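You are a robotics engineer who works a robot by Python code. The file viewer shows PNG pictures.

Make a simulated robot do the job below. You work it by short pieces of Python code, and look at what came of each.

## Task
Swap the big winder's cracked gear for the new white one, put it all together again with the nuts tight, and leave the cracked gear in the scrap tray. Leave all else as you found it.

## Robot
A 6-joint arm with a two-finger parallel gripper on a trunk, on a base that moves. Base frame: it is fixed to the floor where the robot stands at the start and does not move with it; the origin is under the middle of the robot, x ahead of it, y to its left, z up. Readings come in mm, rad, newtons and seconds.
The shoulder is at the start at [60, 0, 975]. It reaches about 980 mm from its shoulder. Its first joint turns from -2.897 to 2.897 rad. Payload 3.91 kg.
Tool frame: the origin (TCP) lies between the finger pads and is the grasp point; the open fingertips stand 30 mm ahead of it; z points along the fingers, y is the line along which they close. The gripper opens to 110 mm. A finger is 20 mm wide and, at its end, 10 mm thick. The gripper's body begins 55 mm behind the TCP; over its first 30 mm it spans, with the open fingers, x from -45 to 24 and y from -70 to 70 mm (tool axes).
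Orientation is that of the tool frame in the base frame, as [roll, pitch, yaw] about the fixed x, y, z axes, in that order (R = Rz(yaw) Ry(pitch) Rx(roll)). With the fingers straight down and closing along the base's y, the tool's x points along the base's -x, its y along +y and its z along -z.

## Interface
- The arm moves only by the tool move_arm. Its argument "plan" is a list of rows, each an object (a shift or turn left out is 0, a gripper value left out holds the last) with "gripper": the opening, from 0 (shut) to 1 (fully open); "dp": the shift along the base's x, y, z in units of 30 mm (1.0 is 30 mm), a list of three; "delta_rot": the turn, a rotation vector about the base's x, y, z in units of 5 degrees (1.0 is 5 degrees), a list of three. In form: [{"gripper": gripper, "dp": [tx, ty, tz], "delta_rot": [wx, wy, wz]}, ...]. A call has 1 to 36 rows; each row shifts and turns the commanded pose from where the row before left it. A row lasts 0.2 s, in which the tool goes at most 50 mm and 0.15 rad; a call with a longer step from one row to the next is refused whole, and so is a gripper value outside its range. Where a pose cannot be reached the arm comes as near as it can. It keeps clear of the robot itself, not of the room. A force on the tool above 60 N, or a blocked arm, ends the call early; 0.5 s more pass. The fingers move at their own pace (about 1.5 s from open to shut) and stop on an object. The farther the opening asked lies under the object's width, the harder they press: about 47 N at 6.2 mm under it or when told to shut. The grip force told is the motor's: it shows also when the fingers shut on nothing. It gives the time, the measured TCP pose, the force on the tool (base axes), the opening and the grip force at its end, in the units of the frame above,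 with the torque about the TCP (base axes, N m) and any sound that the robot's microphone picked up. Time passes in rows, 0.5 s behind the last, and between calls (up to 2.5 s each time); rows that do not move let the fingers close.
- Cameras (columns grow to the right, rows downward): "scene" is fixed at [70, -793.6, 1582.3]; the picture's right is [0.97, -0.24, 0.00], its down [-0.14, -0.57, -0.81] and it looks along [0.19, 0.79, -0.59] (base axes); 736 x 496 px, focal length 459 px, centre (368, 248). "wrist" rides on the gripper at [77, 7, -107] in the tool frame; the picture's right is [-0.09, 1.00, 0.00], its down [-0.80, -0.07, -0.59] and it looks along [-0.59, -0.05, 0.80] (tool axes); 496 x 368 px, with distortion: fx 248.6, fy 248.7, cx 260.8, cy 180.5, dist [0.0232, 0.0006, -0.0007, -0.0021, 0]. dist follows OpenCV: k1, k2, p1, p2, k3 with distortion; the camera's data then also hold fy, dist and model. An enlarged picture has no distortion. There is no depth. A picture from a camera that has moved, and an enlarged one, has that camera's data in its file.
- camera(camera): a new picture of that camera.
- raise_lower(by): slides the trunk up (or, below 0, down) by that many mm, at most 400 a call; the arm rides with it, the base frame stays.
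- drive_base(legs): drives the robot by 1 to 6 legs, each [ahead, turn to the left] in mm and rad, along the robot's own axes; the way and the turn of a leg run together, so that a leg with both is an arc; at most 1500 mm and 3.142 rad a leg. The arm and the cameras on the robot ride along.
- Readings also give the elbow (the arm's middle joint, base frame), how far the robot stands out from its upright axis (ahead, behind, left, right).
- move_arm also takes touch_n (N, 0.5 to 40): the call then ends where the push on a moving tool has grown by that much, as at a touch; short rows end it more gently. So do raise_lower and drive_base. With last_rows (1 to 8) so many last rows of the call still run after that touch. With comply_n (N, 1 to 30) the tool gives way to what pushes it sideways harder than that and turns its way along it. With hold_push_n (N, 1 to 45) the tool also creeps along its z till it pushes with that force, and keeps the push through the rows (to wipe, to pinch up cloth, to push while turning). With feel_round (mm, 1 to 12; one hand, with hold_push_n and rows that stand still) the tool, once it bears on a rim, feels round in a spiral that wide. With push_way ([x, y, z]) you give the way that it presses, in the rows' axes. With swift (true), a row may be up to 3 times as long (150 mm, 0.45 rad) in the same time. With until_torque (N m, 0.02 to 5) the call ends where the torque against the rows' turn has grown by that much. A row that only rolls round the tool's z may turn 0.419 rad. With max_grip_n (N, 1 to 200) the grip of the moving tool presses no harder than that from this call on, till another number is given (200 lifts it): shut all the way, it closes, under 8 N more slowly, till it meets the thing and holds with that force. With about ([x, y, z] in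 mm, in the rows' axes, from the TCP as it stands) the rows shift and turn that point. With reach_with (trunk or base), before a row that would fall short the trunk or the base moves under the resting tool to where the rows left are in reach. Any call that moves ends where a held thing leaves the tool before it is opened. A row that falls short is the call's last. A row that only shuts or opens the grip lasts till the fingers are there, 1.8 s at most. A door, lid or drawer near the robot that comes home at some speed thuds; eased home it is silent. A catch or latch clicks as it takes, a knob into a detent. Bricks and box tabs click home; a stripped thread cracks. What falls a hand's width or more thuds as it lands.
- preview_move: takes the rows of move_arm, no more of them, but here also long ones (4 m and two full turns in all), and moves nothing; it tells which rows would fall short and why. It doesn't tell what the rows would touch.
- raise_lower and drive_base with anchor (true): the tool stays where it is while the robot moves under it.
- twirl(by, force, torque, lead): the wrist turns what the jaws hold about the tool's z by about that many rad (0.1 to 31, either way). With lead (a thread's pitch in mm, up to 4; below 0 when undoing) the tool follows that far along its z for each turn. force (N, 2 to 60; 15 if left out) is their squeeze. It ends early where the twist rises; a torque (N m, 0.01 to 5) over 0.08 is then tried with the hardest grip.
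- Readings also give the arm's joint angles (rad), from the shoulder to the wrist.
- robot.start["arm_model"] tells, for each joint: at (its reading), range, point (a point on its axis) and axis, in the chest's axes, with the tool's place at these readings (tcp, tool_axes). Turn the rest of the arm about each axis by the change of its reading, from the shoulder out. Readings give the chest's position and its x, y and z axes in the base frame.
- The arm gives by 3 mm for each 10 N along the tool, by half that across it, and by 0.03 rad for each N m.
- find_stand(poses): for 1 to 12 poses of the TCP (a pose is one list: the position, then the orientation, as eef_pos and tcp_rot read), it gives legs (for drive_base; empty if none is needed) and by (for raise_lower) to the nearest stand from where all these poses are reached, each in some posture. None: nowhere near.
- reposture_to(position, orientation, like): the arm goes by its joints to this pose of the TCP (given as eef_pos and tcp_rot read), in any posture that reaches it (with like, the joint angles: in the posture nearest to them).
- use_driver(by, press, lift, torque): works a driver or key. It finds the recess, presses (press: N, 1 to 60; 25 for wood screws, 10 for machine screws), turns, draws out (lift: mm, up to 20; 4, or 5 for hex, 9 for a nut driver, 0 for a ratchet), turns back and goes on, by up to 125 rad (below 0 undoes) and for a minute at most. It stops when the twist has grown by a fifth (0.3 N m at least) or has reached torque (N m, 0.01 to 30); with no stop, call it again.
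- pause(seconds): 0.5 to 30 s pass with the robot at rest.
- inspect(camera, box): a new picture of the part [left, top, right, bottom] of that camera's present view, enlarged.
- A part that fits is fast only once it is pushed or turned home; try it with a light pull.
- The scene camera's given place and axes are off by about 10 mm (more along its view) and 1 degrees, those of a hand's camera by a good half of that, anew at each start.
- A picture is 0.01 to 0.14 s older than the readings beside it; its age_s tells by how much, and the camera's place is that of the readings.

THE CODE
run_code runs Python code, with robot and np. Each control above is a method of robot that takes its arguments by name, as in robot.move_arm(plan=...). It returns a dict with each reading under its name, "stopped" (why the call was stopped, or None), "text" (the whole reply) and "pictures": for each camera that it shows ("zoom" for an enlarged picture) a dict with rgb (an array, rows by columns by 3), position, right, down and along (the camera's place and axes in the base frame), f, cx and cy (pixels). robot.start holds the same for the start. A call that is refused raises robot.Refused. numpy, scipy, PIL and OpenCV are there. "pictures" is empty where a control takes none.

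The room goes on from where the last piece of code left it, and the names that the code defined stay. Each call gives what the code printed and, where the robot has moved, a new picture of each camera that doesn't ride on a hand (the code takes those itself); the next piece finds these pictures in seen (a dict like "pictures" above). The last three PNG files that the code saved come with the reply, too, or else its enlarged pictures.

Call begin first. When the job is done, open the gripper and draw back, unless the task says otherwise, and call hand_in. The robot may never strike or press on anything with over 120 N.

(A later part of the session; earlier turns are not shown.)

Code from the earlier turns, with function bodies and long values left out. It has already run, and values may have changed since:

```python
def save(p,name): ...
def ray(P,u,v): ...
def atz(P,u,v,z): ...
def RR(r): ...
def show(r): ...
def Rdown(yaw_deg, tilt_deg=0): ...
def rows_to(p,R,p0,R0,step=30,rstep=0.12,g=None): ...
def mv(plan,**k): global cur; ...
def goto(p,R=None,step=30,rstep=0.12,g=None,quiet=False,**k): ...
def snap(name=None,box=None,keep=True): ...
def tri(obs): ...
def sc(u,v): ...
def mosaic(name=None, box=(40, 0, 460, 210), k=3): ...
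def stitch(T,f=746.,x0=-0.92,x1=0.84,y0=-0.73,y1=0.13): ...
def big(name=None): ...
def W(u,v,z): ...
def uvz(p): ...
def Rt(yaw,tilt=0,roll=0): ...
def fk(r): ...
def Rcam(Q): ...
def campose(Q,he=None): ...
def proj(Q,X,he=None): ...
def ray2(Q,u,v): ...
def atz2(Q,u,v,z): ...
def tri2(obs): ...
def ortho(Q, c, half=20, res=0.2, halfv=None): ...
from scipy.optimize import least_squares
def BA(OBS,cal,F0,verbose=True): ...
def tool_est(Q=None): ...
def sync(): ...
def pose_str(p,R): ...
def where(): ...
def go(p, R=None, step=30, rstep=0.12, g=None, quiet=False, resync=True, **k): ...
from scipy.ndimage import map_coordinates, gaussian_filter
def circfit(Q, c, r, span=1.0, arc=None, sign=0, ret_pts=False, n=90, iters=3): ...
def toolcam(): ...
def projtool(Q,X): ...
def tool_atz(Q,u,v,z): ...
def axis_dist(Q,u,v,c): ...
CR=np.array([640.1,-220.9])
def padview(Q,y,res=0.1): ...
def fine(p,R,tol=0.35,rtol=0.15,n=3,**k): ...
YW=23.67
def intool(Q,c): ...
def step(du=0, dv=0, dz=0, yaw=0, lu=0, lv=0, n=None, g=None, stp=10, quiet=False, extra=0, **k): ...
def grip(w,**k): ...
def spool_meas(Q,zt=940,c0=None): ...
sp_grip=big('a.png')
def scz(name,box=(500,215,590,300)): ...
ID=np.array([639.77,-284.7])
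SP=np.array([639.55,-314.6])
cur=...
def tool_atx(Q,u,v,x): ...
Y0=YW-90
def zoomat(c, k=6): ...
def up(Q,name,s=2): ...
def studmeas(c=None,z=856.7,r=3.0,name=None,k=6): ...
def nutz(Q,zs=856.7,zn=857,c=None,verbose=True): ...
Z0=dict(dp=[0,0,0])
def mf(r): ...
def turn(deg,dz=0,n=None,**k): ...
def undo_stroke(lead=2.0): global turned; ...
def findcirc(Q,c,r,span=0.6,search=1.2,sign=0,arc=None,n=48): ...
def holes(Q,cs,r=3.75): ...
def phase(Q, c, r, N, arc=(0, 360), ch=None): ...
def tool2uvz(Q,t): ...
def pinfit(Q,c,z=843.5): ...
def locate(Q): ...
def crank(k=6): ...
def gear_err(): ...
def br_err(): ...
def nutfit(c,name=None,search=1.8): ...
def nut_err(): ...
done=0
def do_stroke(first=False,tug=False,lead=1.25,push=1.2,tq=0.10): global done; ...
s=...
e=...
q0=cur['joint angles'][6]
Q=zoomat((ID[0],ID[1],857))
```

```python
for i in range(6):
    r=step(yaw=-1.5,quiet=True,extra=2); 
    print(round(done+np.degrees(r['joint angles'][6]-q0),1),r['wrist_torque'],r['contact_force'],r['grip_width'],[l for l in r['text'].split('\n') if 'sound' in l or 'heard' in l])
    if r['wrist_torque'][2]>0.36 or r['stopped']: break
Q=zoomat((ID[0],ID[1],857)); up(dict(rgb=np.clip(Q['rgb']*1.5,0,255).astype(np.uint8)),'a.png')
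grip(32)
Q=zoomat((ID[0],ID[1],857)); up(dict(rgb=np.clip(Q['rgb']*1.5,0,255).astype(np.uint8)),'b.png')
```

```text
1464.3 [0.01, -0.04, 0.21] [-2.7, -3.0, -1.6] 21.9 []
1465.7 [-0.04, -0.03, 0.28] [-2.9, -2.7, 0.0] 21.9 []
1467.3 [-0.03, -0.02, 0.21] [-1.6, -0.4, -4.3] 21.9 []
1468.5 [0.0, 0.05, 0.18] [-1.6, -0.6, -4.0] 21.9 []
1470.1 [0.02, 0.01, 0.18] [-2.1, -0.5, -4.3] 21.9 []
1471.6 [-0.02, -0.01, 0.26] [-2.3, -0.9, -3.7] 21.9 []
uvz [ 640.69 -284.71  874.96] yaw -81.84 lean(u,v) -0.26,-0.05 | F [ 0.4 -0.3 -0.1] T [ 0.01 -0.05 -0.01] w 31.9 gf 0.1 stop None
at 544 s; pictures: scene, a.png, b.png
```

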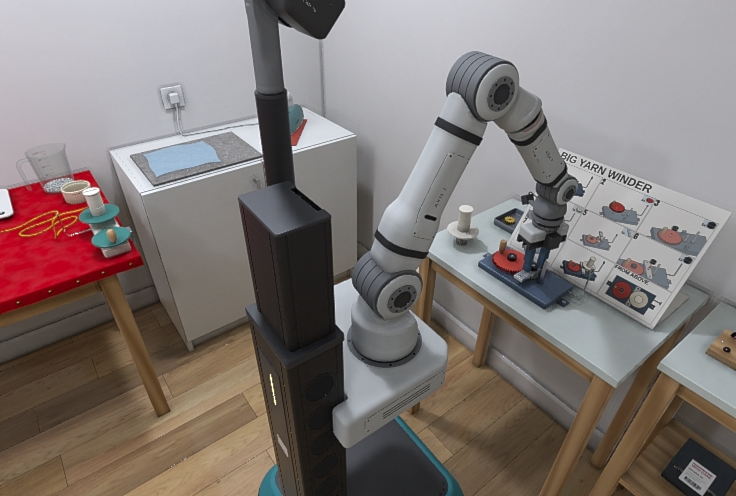

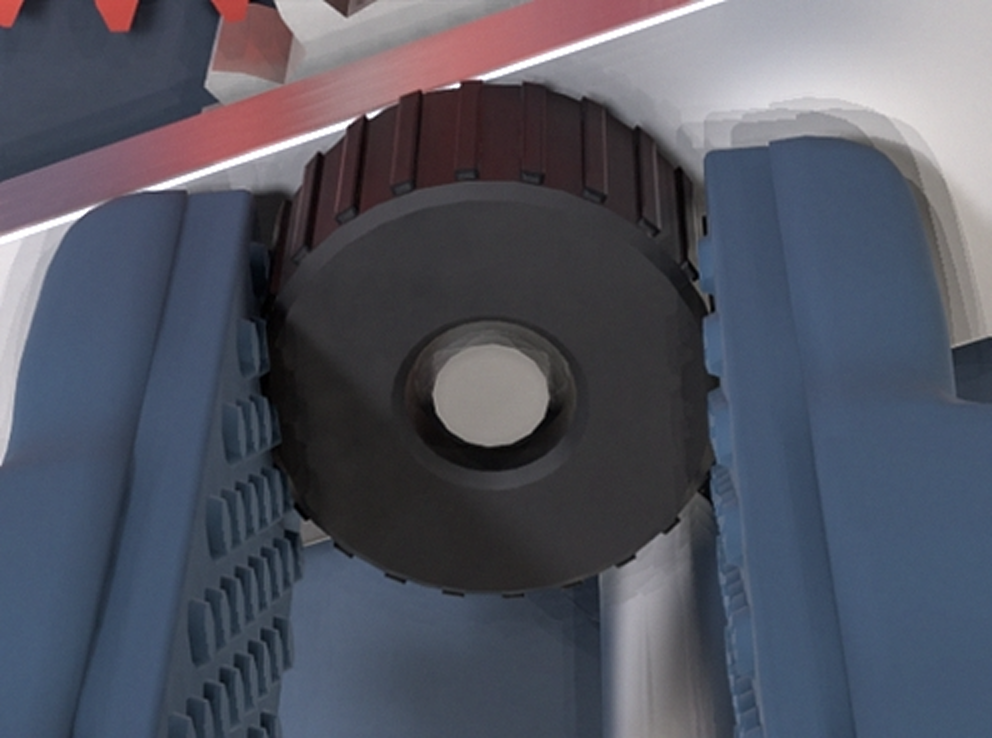

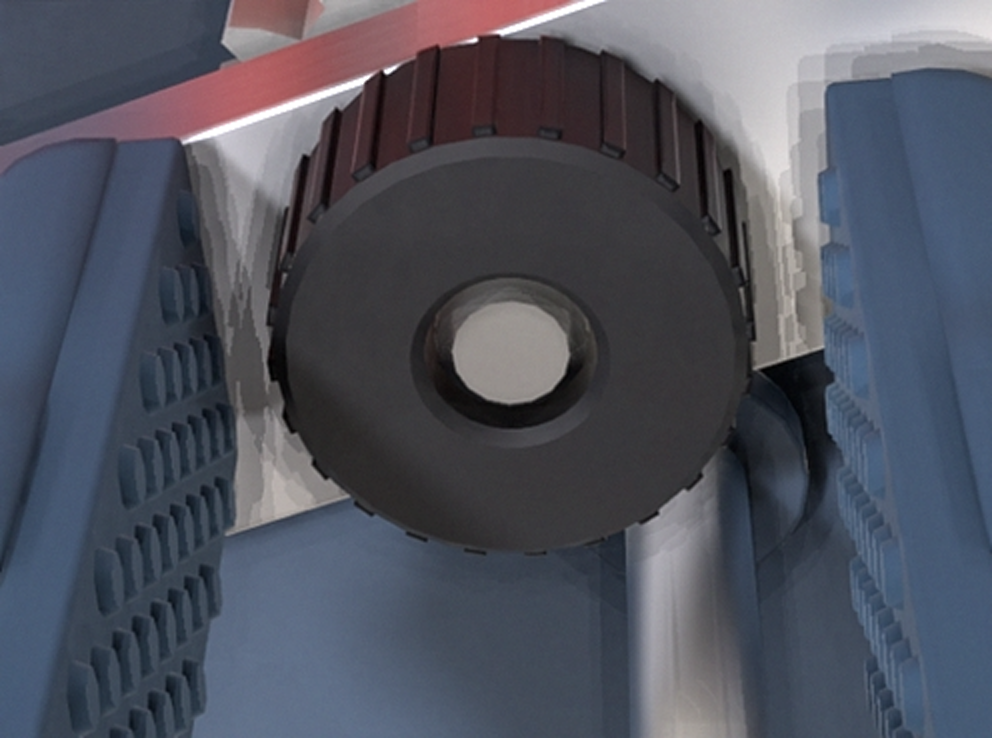

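```python
step(dz=55,stp=8,quiet=True)
go((CR[0],CR[1],930),Rt(Y0+20),stp:=15,quiet=True)
go((CR[0],CR[1],890),Rt(Y0+20),stp:=8,touch_n=5)
e,Q=studmeas(CR,848)
step(e[0]*0.6,e[1]*0.6,-20,stp=2,touch_n=4)
e,Q=studmeas(CR,848,name='a.png'); scz('b.png',(490,215,570,295));
```

```text
uvz [ 641.61 -223.41  889.26] yaw -46.20 lean(u,v) -0.01,0.08 | F [ 1.1  0.4 -0.8] T [-0.   -0.03 -0.01] w 31.9 gf 0.0 stop None 
stud [ 640.28 -221.94  848.  ] r 2.95 0.009 tool [ 1.78 -0.76 41.26] move by [-1.32  1.41]
uvz [ 641.67 -220.65  870.63] yaw -46.17 lean(u,v) 0.04,0.19 | F [ 1.7 -0.4  0. ] T [ 0.05 -0.02 -0.02] w 31.9 gf 0.2 stop None 
   eef [ 640.8 -222.3  869.9] fk uvz [ 639.91 -220.68  870.56] yaw -46.16 lean(u,v) -0.14,0.18
stud [ 641.04 -219.79  848.  ] r 2.96 0.009 tool [ 0.95 -0.35 22.63] move by [-0.65  0.78]
at 552 s; pictures: scene, a.png, b.png
```

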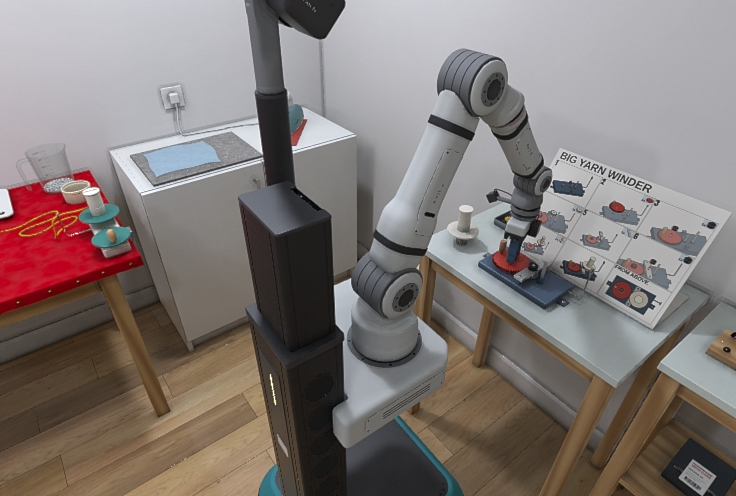

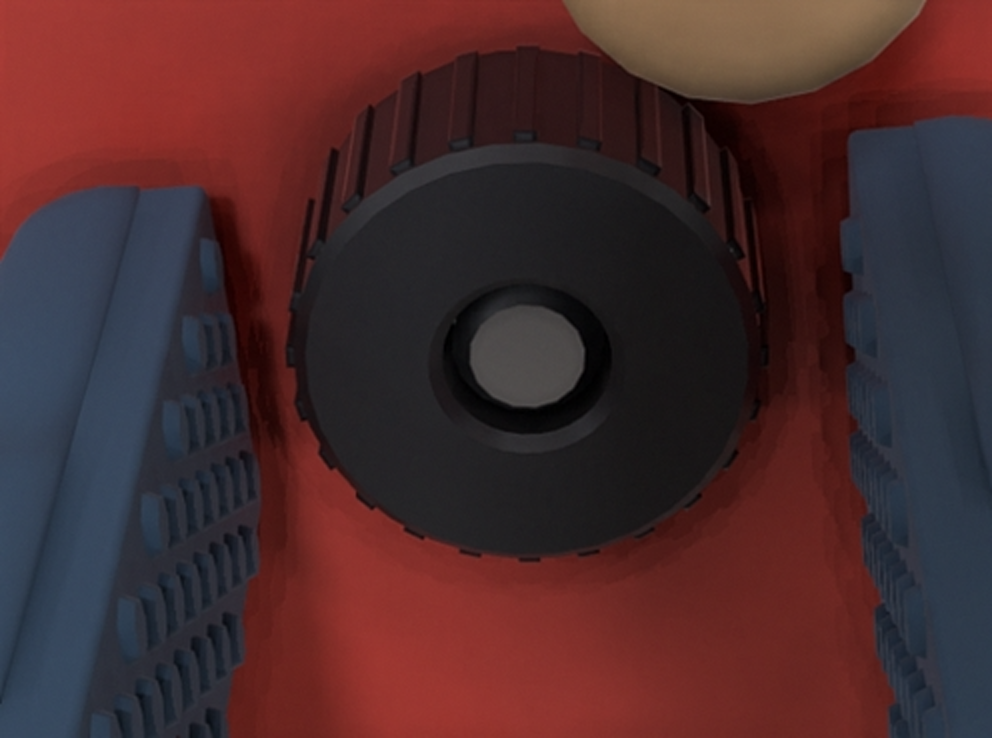

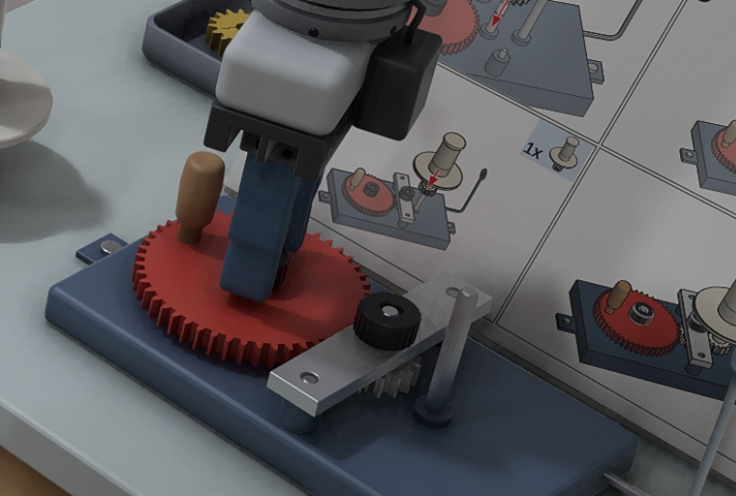

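```python
step(-0.3,0.4,-1.0,quiet=True,extra=1)
grip(0,max_grip_n=45)
q0=cur['joint angles'][6]
for i in range(10):
    r=step(yaw=-1.0,quiet=True,extra=1); 
    print(round(np.degrees(r['joint angles'][6]-q0),1),r['wrist_torque'],r['contact_force'],r['grip_width'],[l for l in r['text'].split('\n') if 'sound' in l or 'heard' in l])
    if r['wrist_torque'][2]>0.25 or r['stopped']: break
Q=zoomat((CR[0],CR[1],848)); up(dict(rgb=np.clip(Q['rgb']*1.5,0,255).astype(np.uint8)),'a.png')
```

```text
uvz [ 640.21 -221.67  868.45] yaw -46.11 lean(u,v) -0.08,0.14 | F [-0.4  0.3 -0.1] T [-0.01  0.01  0.03] w 22.8 gf 47.7 stop None 
0.3 [-0.01, -0.02, 0.38] [-0.7, 0.1, -1.4] 22.8 []
at 554 s; pictures: scene, a.png
```

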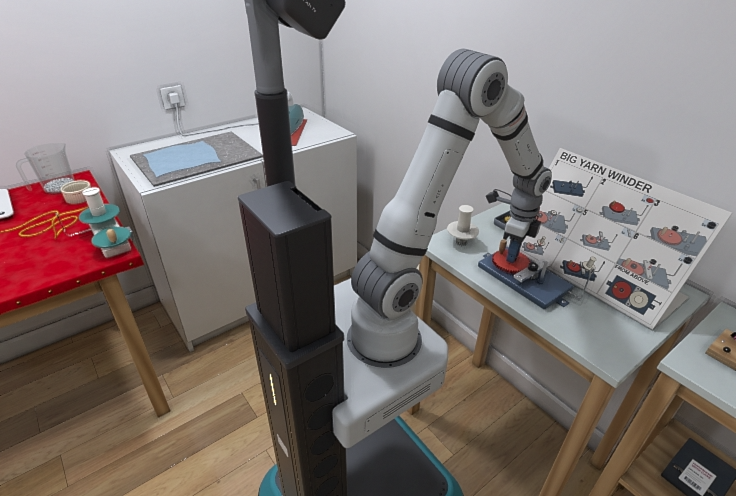

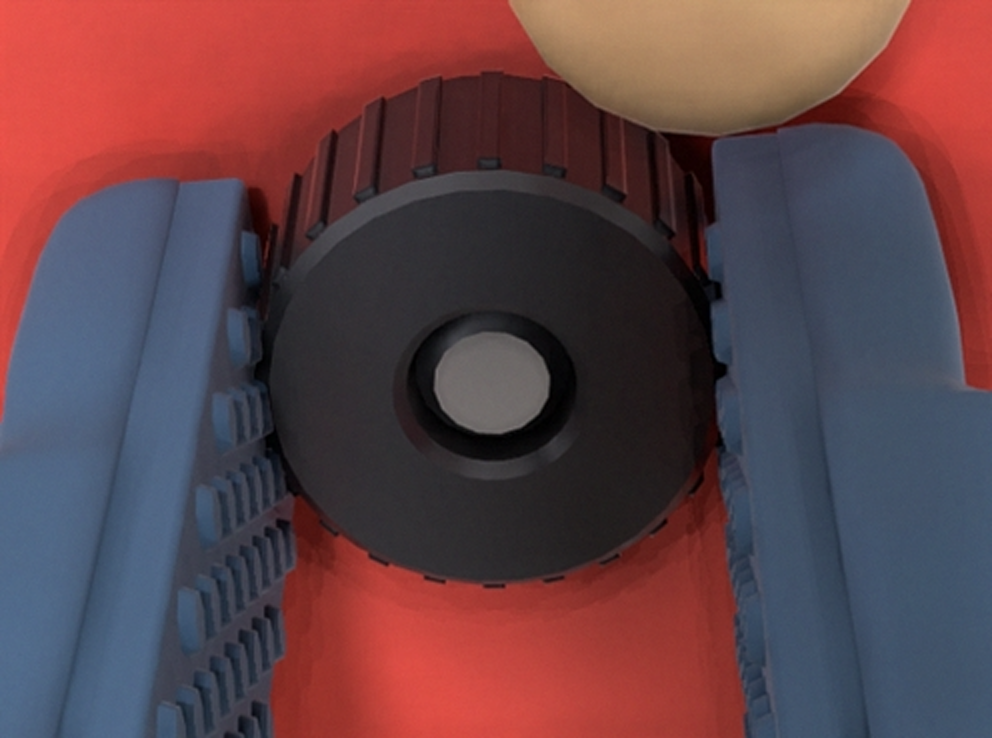

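```python
step(yaw=0.7,quiet=True)
grip(32)
step(dz=62,stp=8,quiet=True)
go((ID[0],ID[1],930),Rt(Y0+35),stp:=15,quiet=True)
go((ID[0],ID[1],898),Rt(Y0+35),stp:=8,touch_n=5)
e,Q=studmeas()
step(e[0]*0.6,e[1]*0.6,879-tool_est()[0][2],stp=2,touch_n=4)
for i in range(3):
    e,Q=studmeas()
    if np.linalg.norm(e[:2])<0.5: break
    step(e[0]*0.5,e[1]*0.5,0,quiet=True,extra=1)
grip(0,max_grip_n=45)
Qa=zoomat((ID[0],ID[1],857)); up(dict(rgb=np.clip(Qa['rgb']*1.5,0,255).astype(np.uint8)),'a.png')
q0=cur['joint angles'][6]
for i in range(25):
    r=step(yaw=-1.2,quiet=True); 
    snd=[l for l in r['text'].split('\n') if 'sound' in l or 'heard' in l]
    print(round(np.degrees(r['joint angles'][6]-q0),1),r['wrist_torque'],r['contact_force'],r['grip_width'],snd)
    if r['wrist_torque'][2]>0.36 or r['stopped'] or snd: break
Q=zoomat((ID[0],ID[1],857)); up(dict(rgb=np.clip(Q['rgb']*1.5,0,255).astype(np.uint8)),'b.png')
```

```text
uvz [ 640.15 -221.14  870.71] yaw -46.46 lean(u,v) 0.02,0.12 | F [ 0.1  0.2 -0.9] T [-0.01  0.    0.  ] w 31.9 gf 0.0 stop None 
uvz [ 641.58 -285.71  897.41] yaw -31.47 lean(u,v) -0.26,0.25 | F [-0.2 -0.4  0.4] T [ 0.01 -0.04 -0.01] w 31.9 gf 0.1 stop None 
stud [ 640.74 -284.87  856.7 ] r 2.95 0.011 tool [ 0.92 -0.17 40.72] move by [-0.66  0.67]
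uvz [ 639.62 -284.79  880.25] yaw -31.52 lean(u,v) -0.19,0.16 | F [0.2 0.7 0.1] T [-0.01  0.    0.02] w 31.9 gf 0.0 stop None 
   eef [ 639.5 -284.8  879.2] fk uvz [ 639.57 -283.69  880.67] yaw -31.51 lean(u,v) -0.30,0.16
stud [ 639.71 -284.99  856.7 ] r 2.97 0.011 tool [-0.32 -0.01 23.55] move by [ 0.18 -0.27]
uvz [ 639.24 -284.06  881.72] yaw -31.43 lean(u,v) -0.24,0.07 | F [-0.4 -0.8  1.7] T [-0.03  0.01 -0.01] w 22.9 gf 47.2 stop None 
0.5 [0.0, -0.01, 0.29] [-0.1, -0.1, 1.4] 22.9 []
1.7 [0.08, -0.04, 0.28] [-0.3, -1.0, 0.8] 22.9 []
3.2 [0.0, 0.01, 0.22] [0.6, -0.7, 0.4] 22.6 []
4.4 [-0.01, 0.0, 0.21] [0.6, -0.5, -0.9] 22.5 []
5.6 [0.02, 0.0, 0.19] [-0.1, -1.4, 0.9] 22.5 []
6.6 [0.03, -0.01, 0.16] [-0.8, 0.1, 1.1] 22.5 []
8.0 [0.01, 0.01, 0.17] [0.5, -1.0, 0.5] 22.4 []
8.8 [0.01, -0.02, 0.1] [-0.5, -1.0, 0.9] 22.0 []
10.2 [0.01, -0.04, 0.09] [1.9, 0.2, 0.5] 22.0 []
11.5 [0.02, -0.04, 0.16] [-0.4, 0.1, 1.0] 21.9 []
12.5 [0.05, 0.02, 0.21] [-0.7, -0.3, 0.7] 21.9 []
13.6 [-0.01, -0.01, 0.32] [-0.7, -0.5, 0.9] 21.8 []
14.7 [0.07, -0.03, 0.29] [-0.7, -0.2, 0.7] 21.8 []
15.9 [0.06, -0.09, 0.3] [-1.7, -1.7, 1.2] 21.8 []
17.0 [-0.09, 0.04, 0.32] [-0.4, 0.4, 0.8] 21.8 []
18.6 [-0.01, 0.03, 0.36] [0.0, 0.1, 0.0] 21.8 []
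19.6 [0.06, 0.01, 0.33] [-0.6, -0.5, 0.2] 21.8 []
20.5 [-0.03, 0.03, 0.34] [-1.2, -0.1, 1.1] 21.8 []
22.0 [0.06, -0.01, 0.33] [-0.3, 0.7, -0.5] 21.8 []
23.0 [0.01, -0.03, 0.31] [-0.5, -0.6, 0.4] 21.8 []
24.5 [-0.03, 0.02, 0.35] [-1.1, 1.0, 0.9] 21.8 []
25.5 [-0.03, -0.06, 0.34] [-1.1, 0.1, 0.6] 21.8 []
26.4 [0.01, 0.02, 0.36] [-1.2, -1.4, 0.4] 21.8 []
27.9 [0.06, -0.04, 0.33] [-1.0, -1.8, 1.0] 21.8 []
29.0 [-0.05, 0.1, 0.36] [-0.3, -0.1, 0.7] 21.8 []
at 576 s; pictures: scene, a.png, b.png
```

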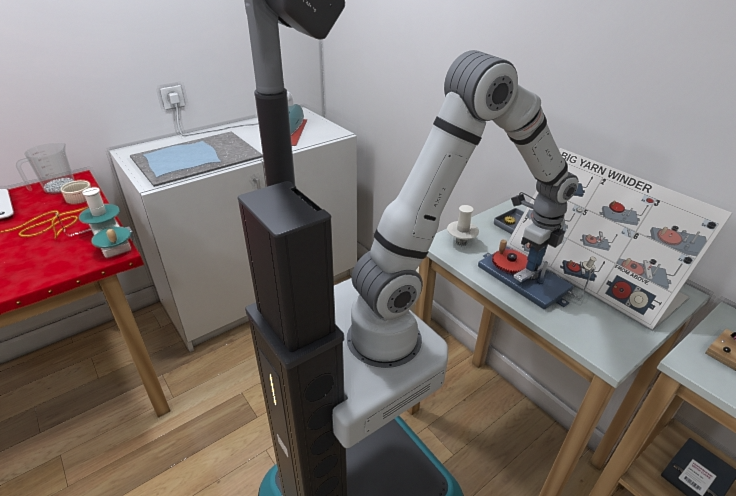

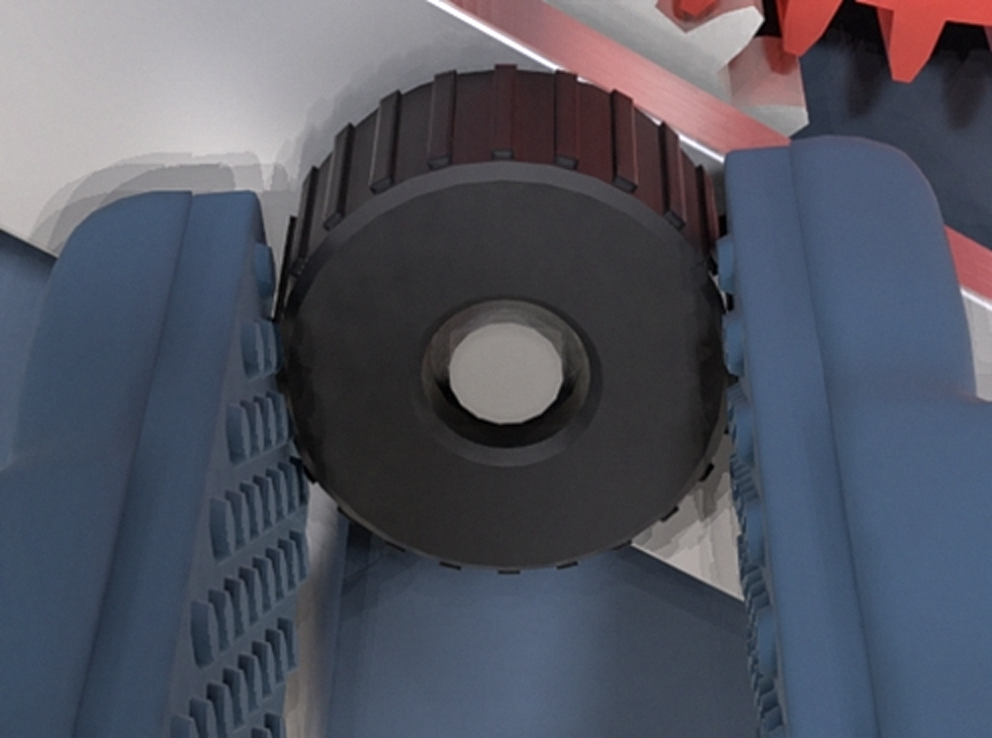

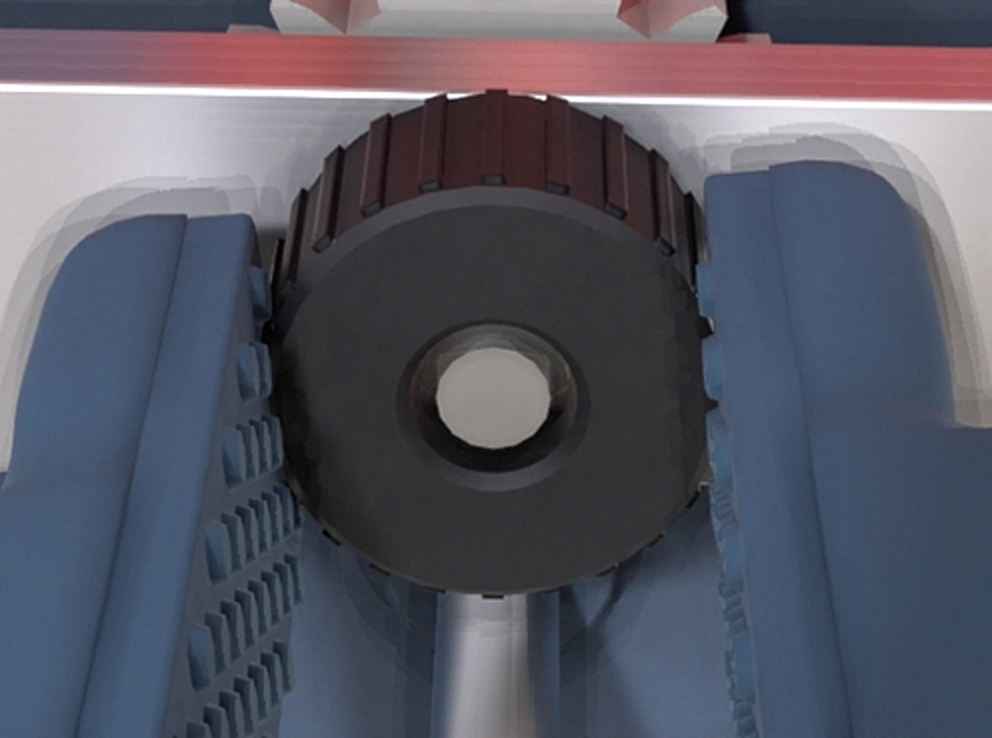

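```python
step(yaw=0.6,quiet=True)
grip(32)
step(dz=60,stp=8,quiet=True)
Q=zoomat((ID[0],ID[1],840),3); up(Q,'b.png')
step(dz=70,stp=15,quiet=True)
go((630.3,-54.8,1005),Rt(23.6),stp:=25,g=64/110,quiet=True)
go((630.3,-54.8,960),Rt(23.6),stp:=15)
step(dz=-58,stp=6,touch_n=4)
Q=big('a.png'); spool_meas(Q,zt=916)
```

```text
uvz [ 640.2  -286.04  880.52] yaw -60.93 lean(u,v) -0.07,0.18 | F [-1.1  0.   0.5] T [ 0.01 -0.03  0.02] w 32.0 gf 0.1 stop None 
uvz [629.71 -55.04 958.08] yaw 23.40 lean(u,v) 0.24,0.08 | F [0.9 0.  0.1] T [-0.01 -0.03  0.  ] w 64.0 gf 0.1 stop None 
uvz [631.55 -55.7  900.12] yaw 23.38 lean(u,v) 0.13,0.17 | F [-1.6  0.2  0. ] T [ 0.   -0.04  0.  ] w 64.0 gf 0.1 stop None 
   eef [630.8 -55.7 899.6] fk uvz [630.38 -54.35 900.74] yaw 23.31 lean(u,v) 0.09,0.13
flange [631.102 -54.546 844.   ] 45.2 0.075 tool [ 0.589  0.98  56.121] | cap [631.196 -54.568 914.   ] 19.94 0.034 tool [  0.337   1.166 -13.879]
at 588 s; pictures: scene, b.png, a.png
```

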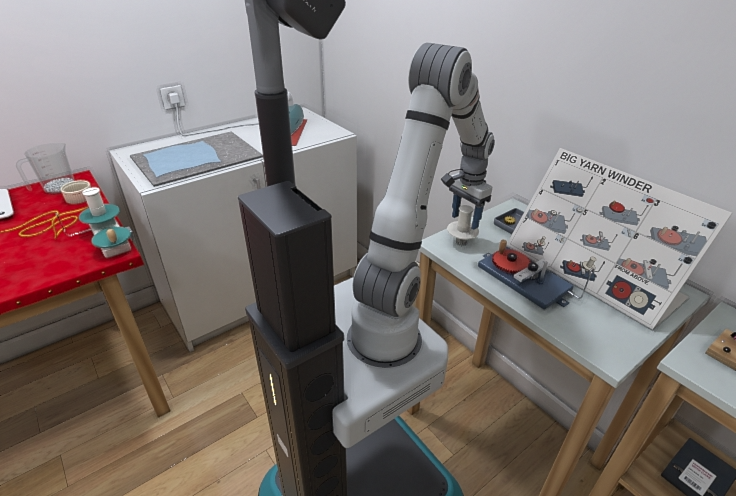

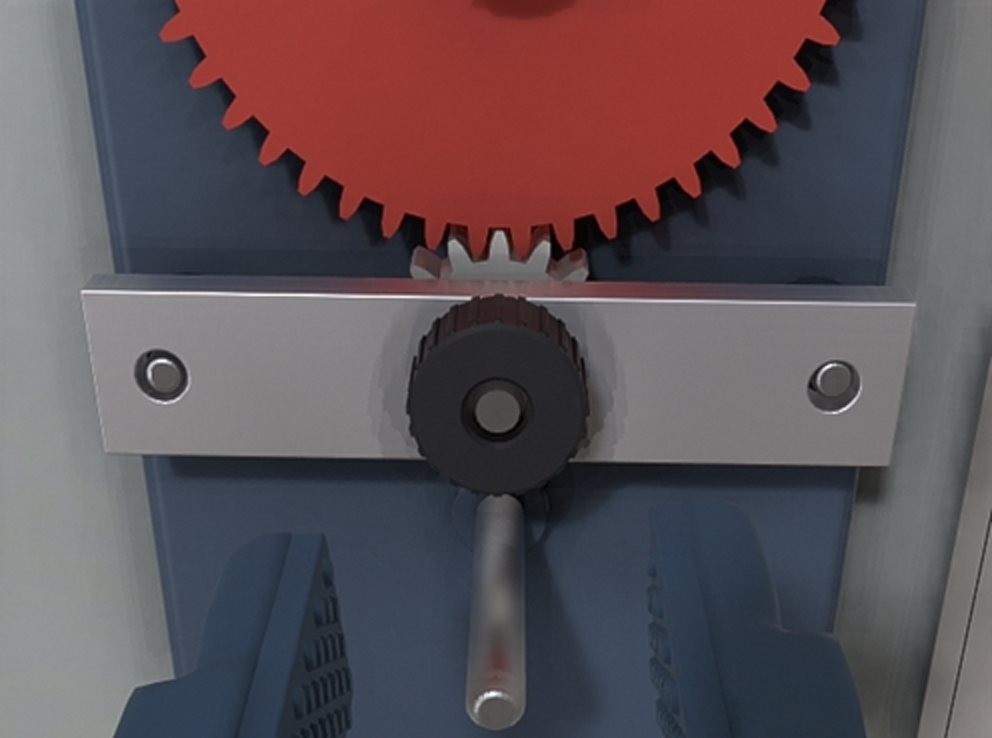

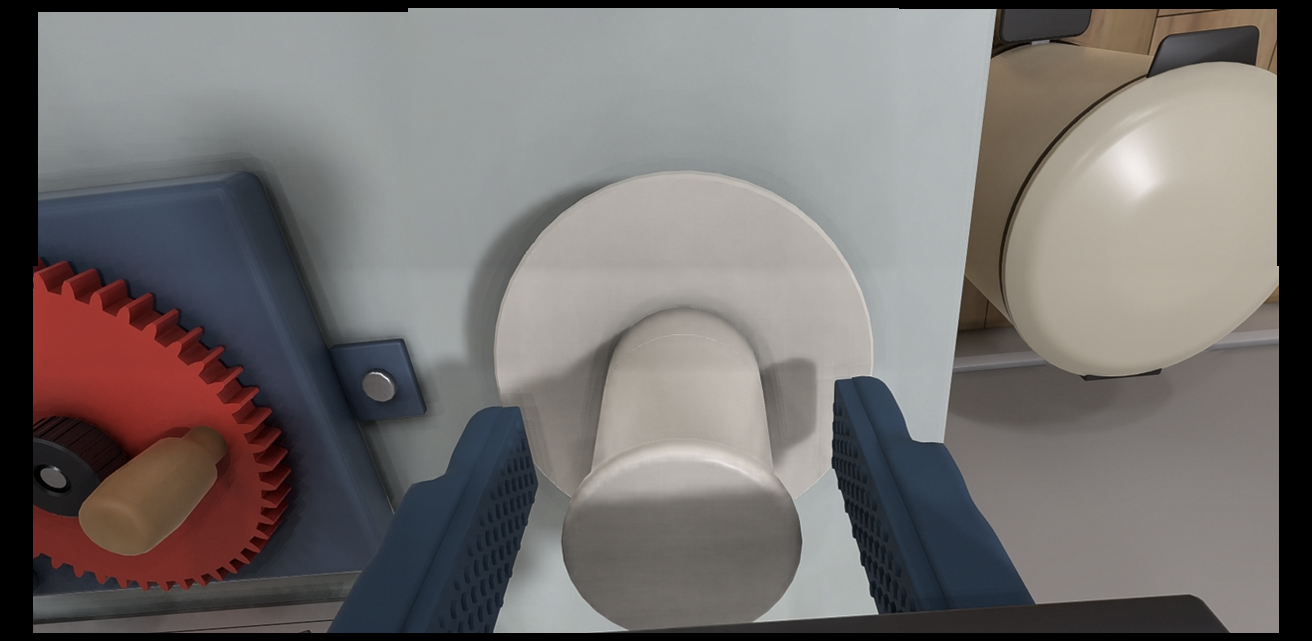

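```python
def spool_fit(Q,zt,verbose=True):
    p,R=tool_est(Q); c0=uvz(p)[:2]
    a=circfit(Q,(c0[0],c0[1],zt-72),45,2.5,arc=[(95,265)])
    b=circfit(Q,(c0[0],c0[1],zt-2),19.8,1.5,arc=[(60,110),(160,200),(250,300)])
    ta,tb=intool(Q,a[0]),intool(Q,b[0])
    if verbose: print('flange',np.round(ta,2),round(a[1],2),round(a[2],3),'cap',np.round(tb,2),round(b[1],2),round(b[2],3),pose_str(p,R))
    return ta,tb
for i in range(4):
    ta,tb=spool_fit(big(),916)
    if abs(tb[1])<0.35: break
    step(0,tb[1]*0.5,0.3,quiet=True,extra=1,yaw=0.1 if i==0 else 0)
grip(44); 
grip(0,max_grip_n=35)
Qs=big(); ta,tb=spool_fit(Qs,916); dzt=916-tool_est(Qs)[0][2]
step(dz=20,stp=3)
Q=big('a.png'); ta,tb=spool_fit(Q,tool_est(Q)[0][2]+dzt)
```

```text
flange [ 0.56  0.98 56.12] 45.22 0.076 cap [  0.35   1.17 -13.88] 19.95 0.033 uvz [631.55 -55.7  900.12] yaw 23.38 lean(u,v) 0.13,0.17
flange [-0.32  0.49 57.87] 45.47 0.089 cap [ -0.91   0.65 -12.13] 20.14 0.033 uvz [629.48 -55.34 901.87] yaw 23.90 lean(u,v) 0.08,0.08
flange [-0.09  0.66 57.75] 45.48 0.066 cap [ -0.65   0.82 -12.25] 20.14 0.034 uvz [629.58 -55.31 901.75] yaw 23.89 lean(u,v) 0.07,0.08
flange [-0.7   0.02 58.4 ] 45.37 0.085 cap [ -1.22   0.2  -11.6 ] 20.09 0.04 uvz [629.17 -55.71 902.39] yaw 23.92 lean(u,v) 0.19,0.22
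uvz [629.37 -55.7  902.07] yaw 23.92 lean(u,v) 0.18,0.22 | F [ 0.4 -0.2 -0.4] T [-0.   -0.01  0.  ] w 44.0 gf 0.0 stop None 
uvz [629.61 -55.65 901.86] yaw 23.92 lean(u,v) 0.16,0.19 | F [-0.4 -0.2  0. ] T [-0.01  0.    0.  ] w 38.6 gf 24.6 stop None 
flange [-0.41  0.01 57.86] 45.41 0.08 cap [ -0.95   0.17 -12.13] 20.17 0.107 uvz [629.61 -55.65 901.86] yaw 23.92 lean(u,v) 0.16,0.19
uvz [629.69 -55.83 921.94] yaw 23.89 lean(u,v) 0.14,0.09 | F [ 1.  -0.8 -0.6] T [0.02 0.01 0.03] w 38.6 gf 24.3 stop None 
   eef [631.1 -55.7 922.7] fk uvz [629.63 -53.98 922.16] yaw 23.91 lean(u,v) 0.03,0.01
flange [-1.19 -0.06 57.87] 45.67 0.053 cap [ -0.94   0.12 -12.14] 20.16 0.112 uvz [629.69 -55.83 921.94] yaw 23.89 lean(u,v) 0.14,0.09
at 594 s; pictures: scene, a.png
```

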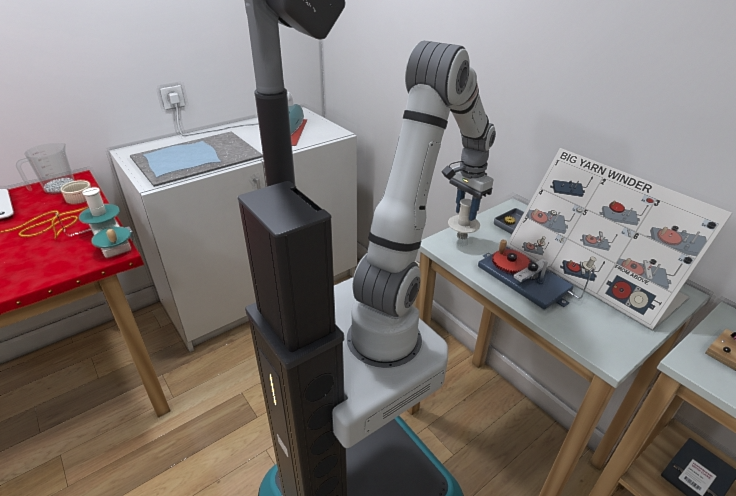

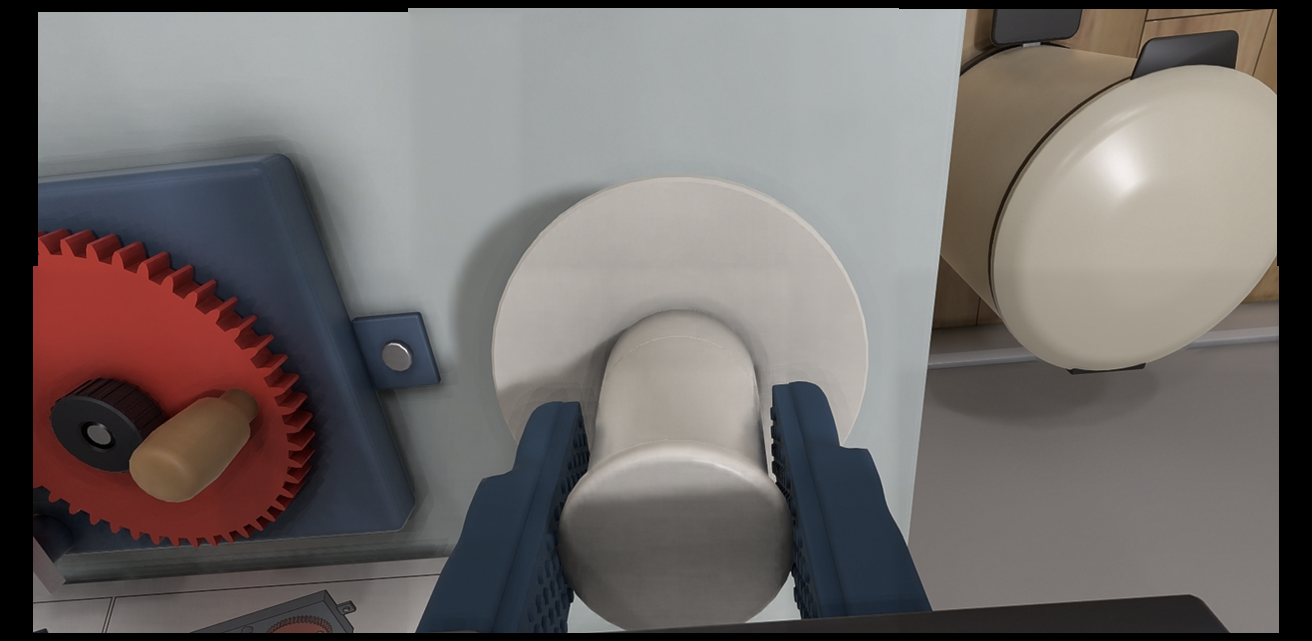

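```python
step(dz=100,stp=12,quiet=True)
go((639.0,-314.9,1022),Rt(YW),stp:=18,quiet=True)
step(dz=-29,stp=3,touch_n=4,extra=2)
def flange_px(Q):
    # outer silhouette of the flange, in the tool plane z=58
    im=gaussian_filter(Q['rgb'].astype(np.float32).sum(-1),0.7)
    ang=np.radians(np.r_[np.linspace(-80,15,40),np.linspace(35,50,6)]); rr=np.arange(43,48,0.03)
    X=np.stack([np.outer(np.cos(ang),rr),np.outer(np.sin(ang),rr),np.full((len(ang),len(rr)),58.)],-1)
    m=projtool(Q,X); p=map_coordinates(im,[m[...,1],m[...,0]],order=3); g=-np.gradient(p,axis=1); j=g.argmax(1)
    px,py=np.cos(ang)*rr[j],np.sin(ang)*rr[j]
    ft=least_squares(lambda x:np.hypot(px-x[0],py-x[1])-45.3,[0,0],loss='cauchy',f_scale=0.1)
    return ft.x,np.median(np.abs(ft.fun))
Q=big('a.png'); print('now',flange_px(Q),'ref',flange_px(sp_grip))
c=findcirc(sp_grip,(CR[0],CR[1],848),3.0,0.6,search=2.4,sign=-1,n=32); s=c[0]-[0.5,93.8,0]
print('ref crank',c,'spindle axis in tool at flange, bore:',intool(sp_grip,(s[0],s[1],868)),intool(sp_grip,(s[0],s[1],825)))
Z=scz('b.png',(520,235,570,285))
```

```text
uvz [ 638.74 -314.82  993.63] yaw 23.33 lean(u,v) -0.20,-0.23 | F [-0.  -0.1 -0.2] T [-0.03  0.   -0.03] w 38.6 gf 24.9 stop None 
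   eef [ 639.7 -313.8  993.3] fk uvz [ 639.55 -313.01  994.14] yaw 23.42 lean(u,v) -0.23,-0.10
now (array([-0.331,  0.037]), np.float64(0.09139520558197844)) ref (array([-0.453, -0.182]), np.float64(0.09585435406977894))
ref crank (array([ 639.559, -221.011,  848.   ]), np.float64(3.018712816908282), np.float64(0.018819334162224033)) spindle axis in tool at flange, bore: [ 0.085  0.123 57.823] [  0.357  -0.064 100.822]
at 602 s; pictures: scene, a.png, b.png
```

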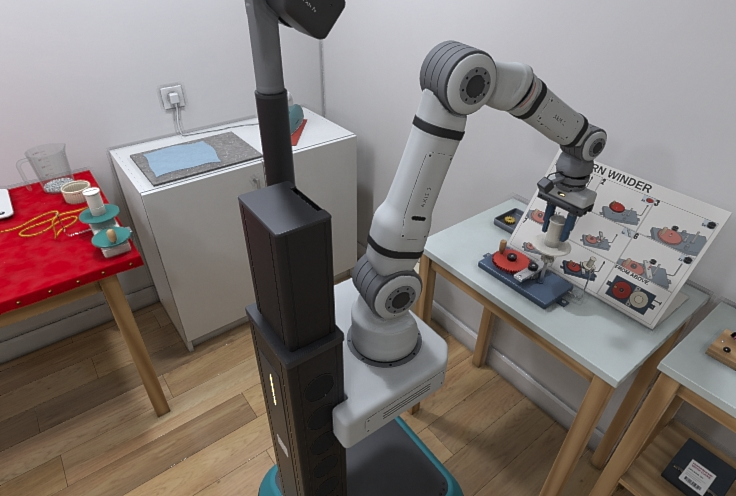

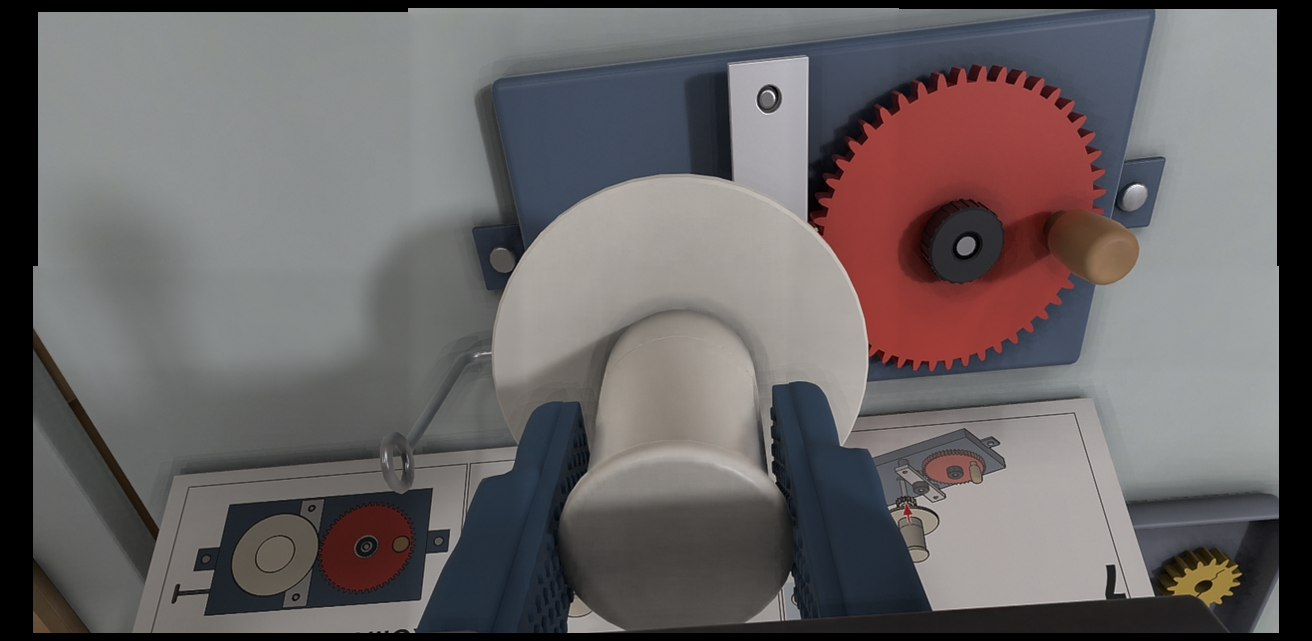

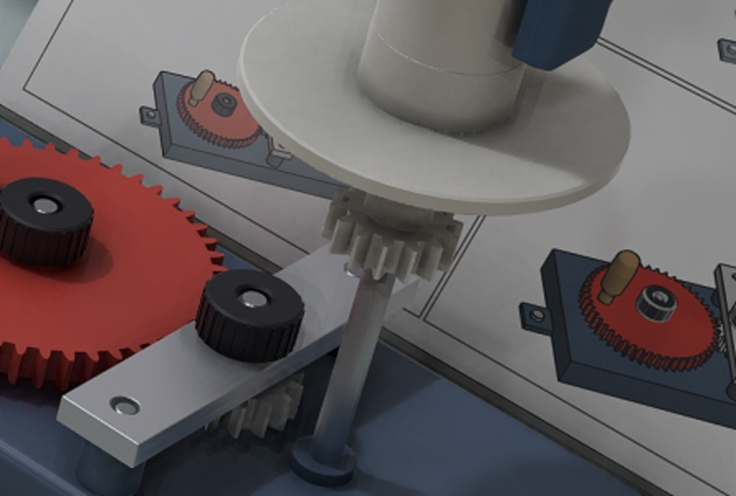

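```python
SB=np.array([0.4,0.2,100.8])
def sp_err():
    Q,c=crank(); s=c[0]-[0.5,93.8,0]; g=tool2uvz(Q,SB); e=(s-g)[:2]
    print('err',np.round(e,2),'r',round(c[1],2),round(c[2],3),pose_str(*tool_est(Q))); return e
e=sp_err()
step(e[0]*0.3,e[1]*0.3,-2,lu=0.3,lv=0.25,yaw=0.2,quiet=True,extra=1)
for i in range(8):
    e=sp_err()
    if np.linalg.norm(e)<0.45: break
    step(e[0]*0.4,e[1]*0.4,-0.2,quiet=True,extra=1)
if np.linalg.norm(e)<0.8:
    r=step(dz=-15,stp=1,touch_n=4); sp_err()
Z=scz('b.png',(520,235,570,285))
```

```text
err [1.47 0.17] r 2.99 0.011 uvz [ 638.74 -314.82  993.63] yaw 23.33 lean(u,v) -0.20,-0.23
err [0.06 0.16] r 2.99 0.011 uvz [ 639.73 -315.21  991.98] yaw 23.99 lean(u,v) 0.11,0.28
uvz [ 640.31 -314.37  976.71] yaw 23.92 lean(u,v) 0.05,0.18 | F [ 0.7 -0.4  0. ] T [-0.01  0.02  0.  ] w 38.6 gf 25.1 stop None 
   eef [ 640.9 -314.6  976.7] fk uvz [ 639.82 -313.47  977.39] yaw 23.92 lean(u,v) 0.02,0.24
err [-0.3  -0.83] r 2.98 0.011 uvz [ 640.31 -314.37  976.71] yaw 23.92 lean(u,v) 0.05,0.18
at 606 s; pictures: scene, b.png
```

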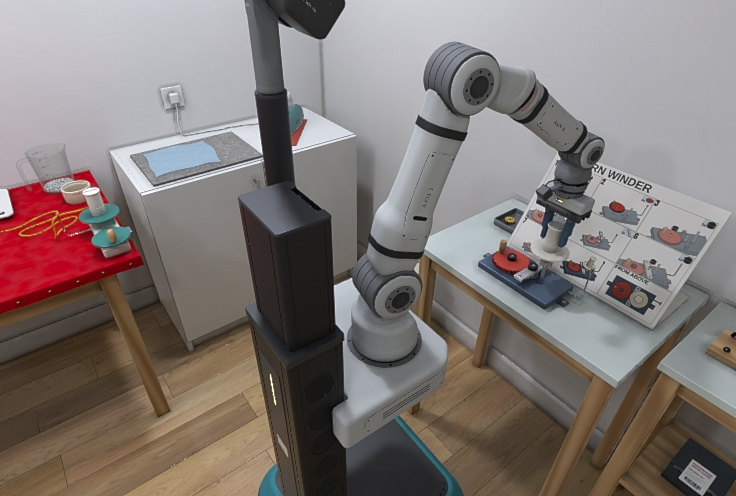

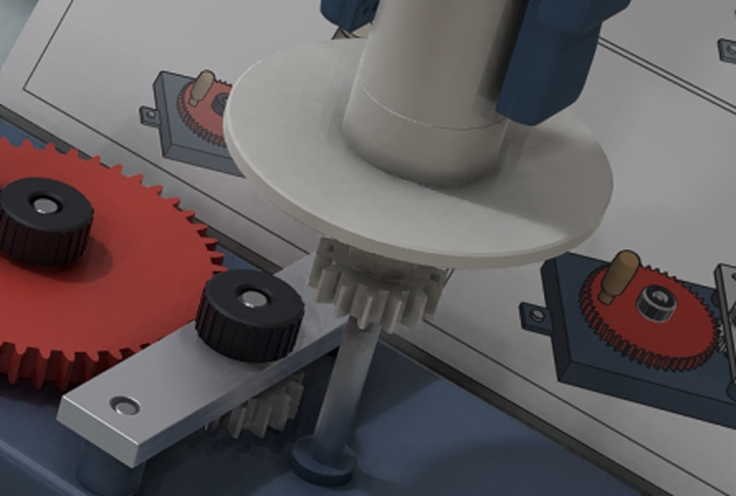

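```python
r=step(dv=-0.3,dz=-37,stp=2,touch_n=4)
scz('a.png',(520,245,570,295))
if not r['stopped']: r=step(dz=-18,stp=1,touch_n=4)
Z=scz('b.png',(520,245,570,295))
```

```text
uvz [ 641.06 -314.76  942.11] yaw 23.96 lean(u,v) 0.12,0.15 | F [ 0.2  0.1 -0.5] T [-0.03 -0.01 -0.02] w 38.6 gf 24.4 stop None 
   eef [ 640.4 -314.2  940.6] fk uvz [ 639.76 -313.54  941.46] yaw 23.90 lean(u,v) 0.02,0.22
uvz [ 639.21 -314.31  925.76] yaw 23.89 lean(u,v) 0.10,0.36 | F [-0.4  0.1 -0.1] T [-0.01 -0.01 -0.01] w 38.6 gf 25.0 stop stopped in row 18: the force on the tool changed by as much as was asked; the commanded pose now lies on the row's line, as far along as the tool got 
   eef [ 638.8 -314.3  925.3] fk uvz [ 640.01 -314.04  926.07] yaw 23.94 lean(u,v) 0.14,0.18
at 615 s; pictures: scene, a.png, b.png
```

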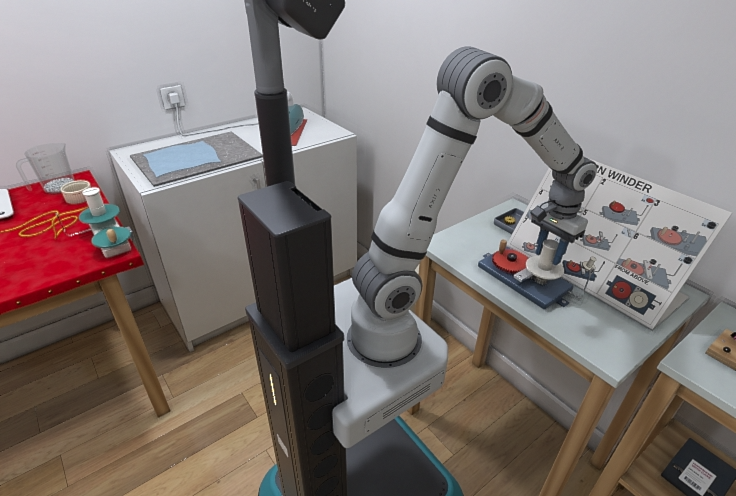

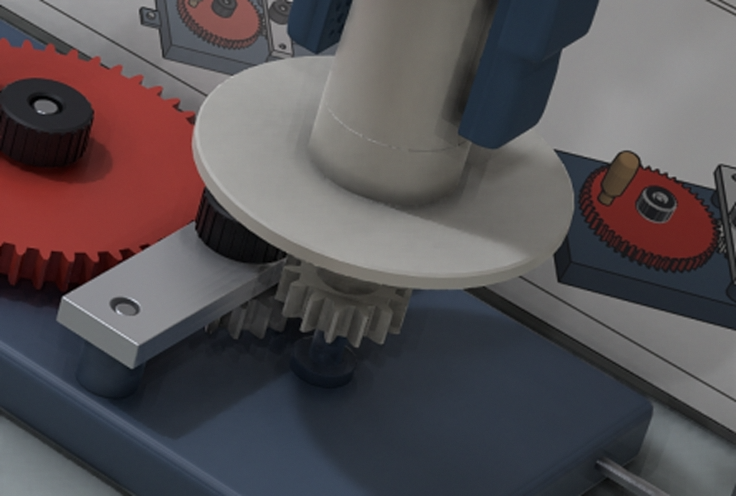

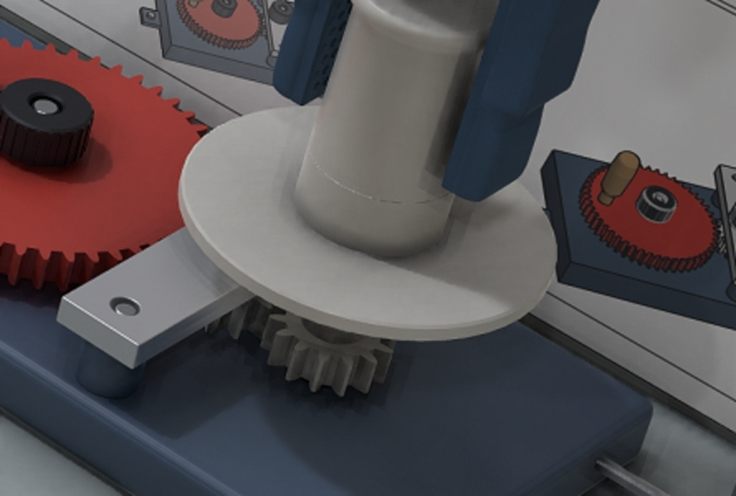

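```python
def redphase():
    Q=big(); c=findcirc(Q,(CR[0],CR[1],848),3.0,0.6,search=2.4,sign=-1,n=32)
    return phase(Q,(c[0][0],c[0][1],835),[48,49],48,arc=(120,240),ch=(1,-1,0))
p0=redphase()
r=step(yaw=12,n=6,until_torque=0.15,extra=1); p1=redphase()
r=step(yaw=-12,n=6,until_torque=0.15,extra=1); p2=redphase()
print(p0,p1,p2,'expected change',12*14/48)
grip(44); grip(70)
step(dz=80,stp=10)
Q=big('a.png'); spool_meas(Q,940,c0=SP)
```

```text
uvz [ 638.9  -313.98  926.28] yaw 35.61 lean(u,v) 0.07,0.17 | F [ 0.9  0.1 -0.5] T [0. 0. 0.] w 38.6 gf 24.6 stop None 
   eef [ 639.8 -315.5  926.1] fk uvz [ 639.74 -313.83  926.96] yaw 35.59 lean(u,v) 0.11,0.10
uvz [ 639.81 -316.51  925.24] yaw 23.64 lean(u,v) 0.07,0.12 | F [-0.2  0.3  0.7] T [-0.01 -0.03 -0.02] w 38.6 gf 24.6 stop None 
   eef [ 640.5 -314.5  925.4] fk uvz [ 640.04 -313.9   926.17] yaw 23.79 lean(u,v) 0.12,0.11
3.7316238548871445 4.041355113450976 4.105573936518645 expected change 3.5
uvz [ 639.92 -316.46  924.93] yaw 23.64 lean(u,v) 0.06,0.12 | F [-1.  -0.5  0.4] T [-0.01  0.    0.  ] w 44.5 gf 0.1 stop None 
uvz [ 640.   -316.51  924.72] yaw 23.64 lean(u,v) 0.05,0.12 | F [-0.2  0.4 -0.1] T [ 0.01 -0.    0.01] w 69.4 gf 0.0 stop None 
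uvz [ 639.64 -314.7  1004.17] yaw 23.66 lean(u,v) 0.09,0.14 | F [-0.5  0.6 -0.1] T [ 0.01 -0.   -0.03] w 69.4 gf 0.2 stop None 
   eef [ 639.  -315.3 1006.2] fk uvz [ 639.07 -313.63 1005.43] yaw 23.59 lean(u,v) 0.00,0.16
flange [ 640.17  -314.818  868.   ] 45.08 0.075 tool [ -0.315  -0.448 136.169] | cap [ 639.281 -314.513  938.   ] 19.64 0.058 tool [ 0.465  0.025 66.169]
at 622 s; pictures: scene, a.png
```

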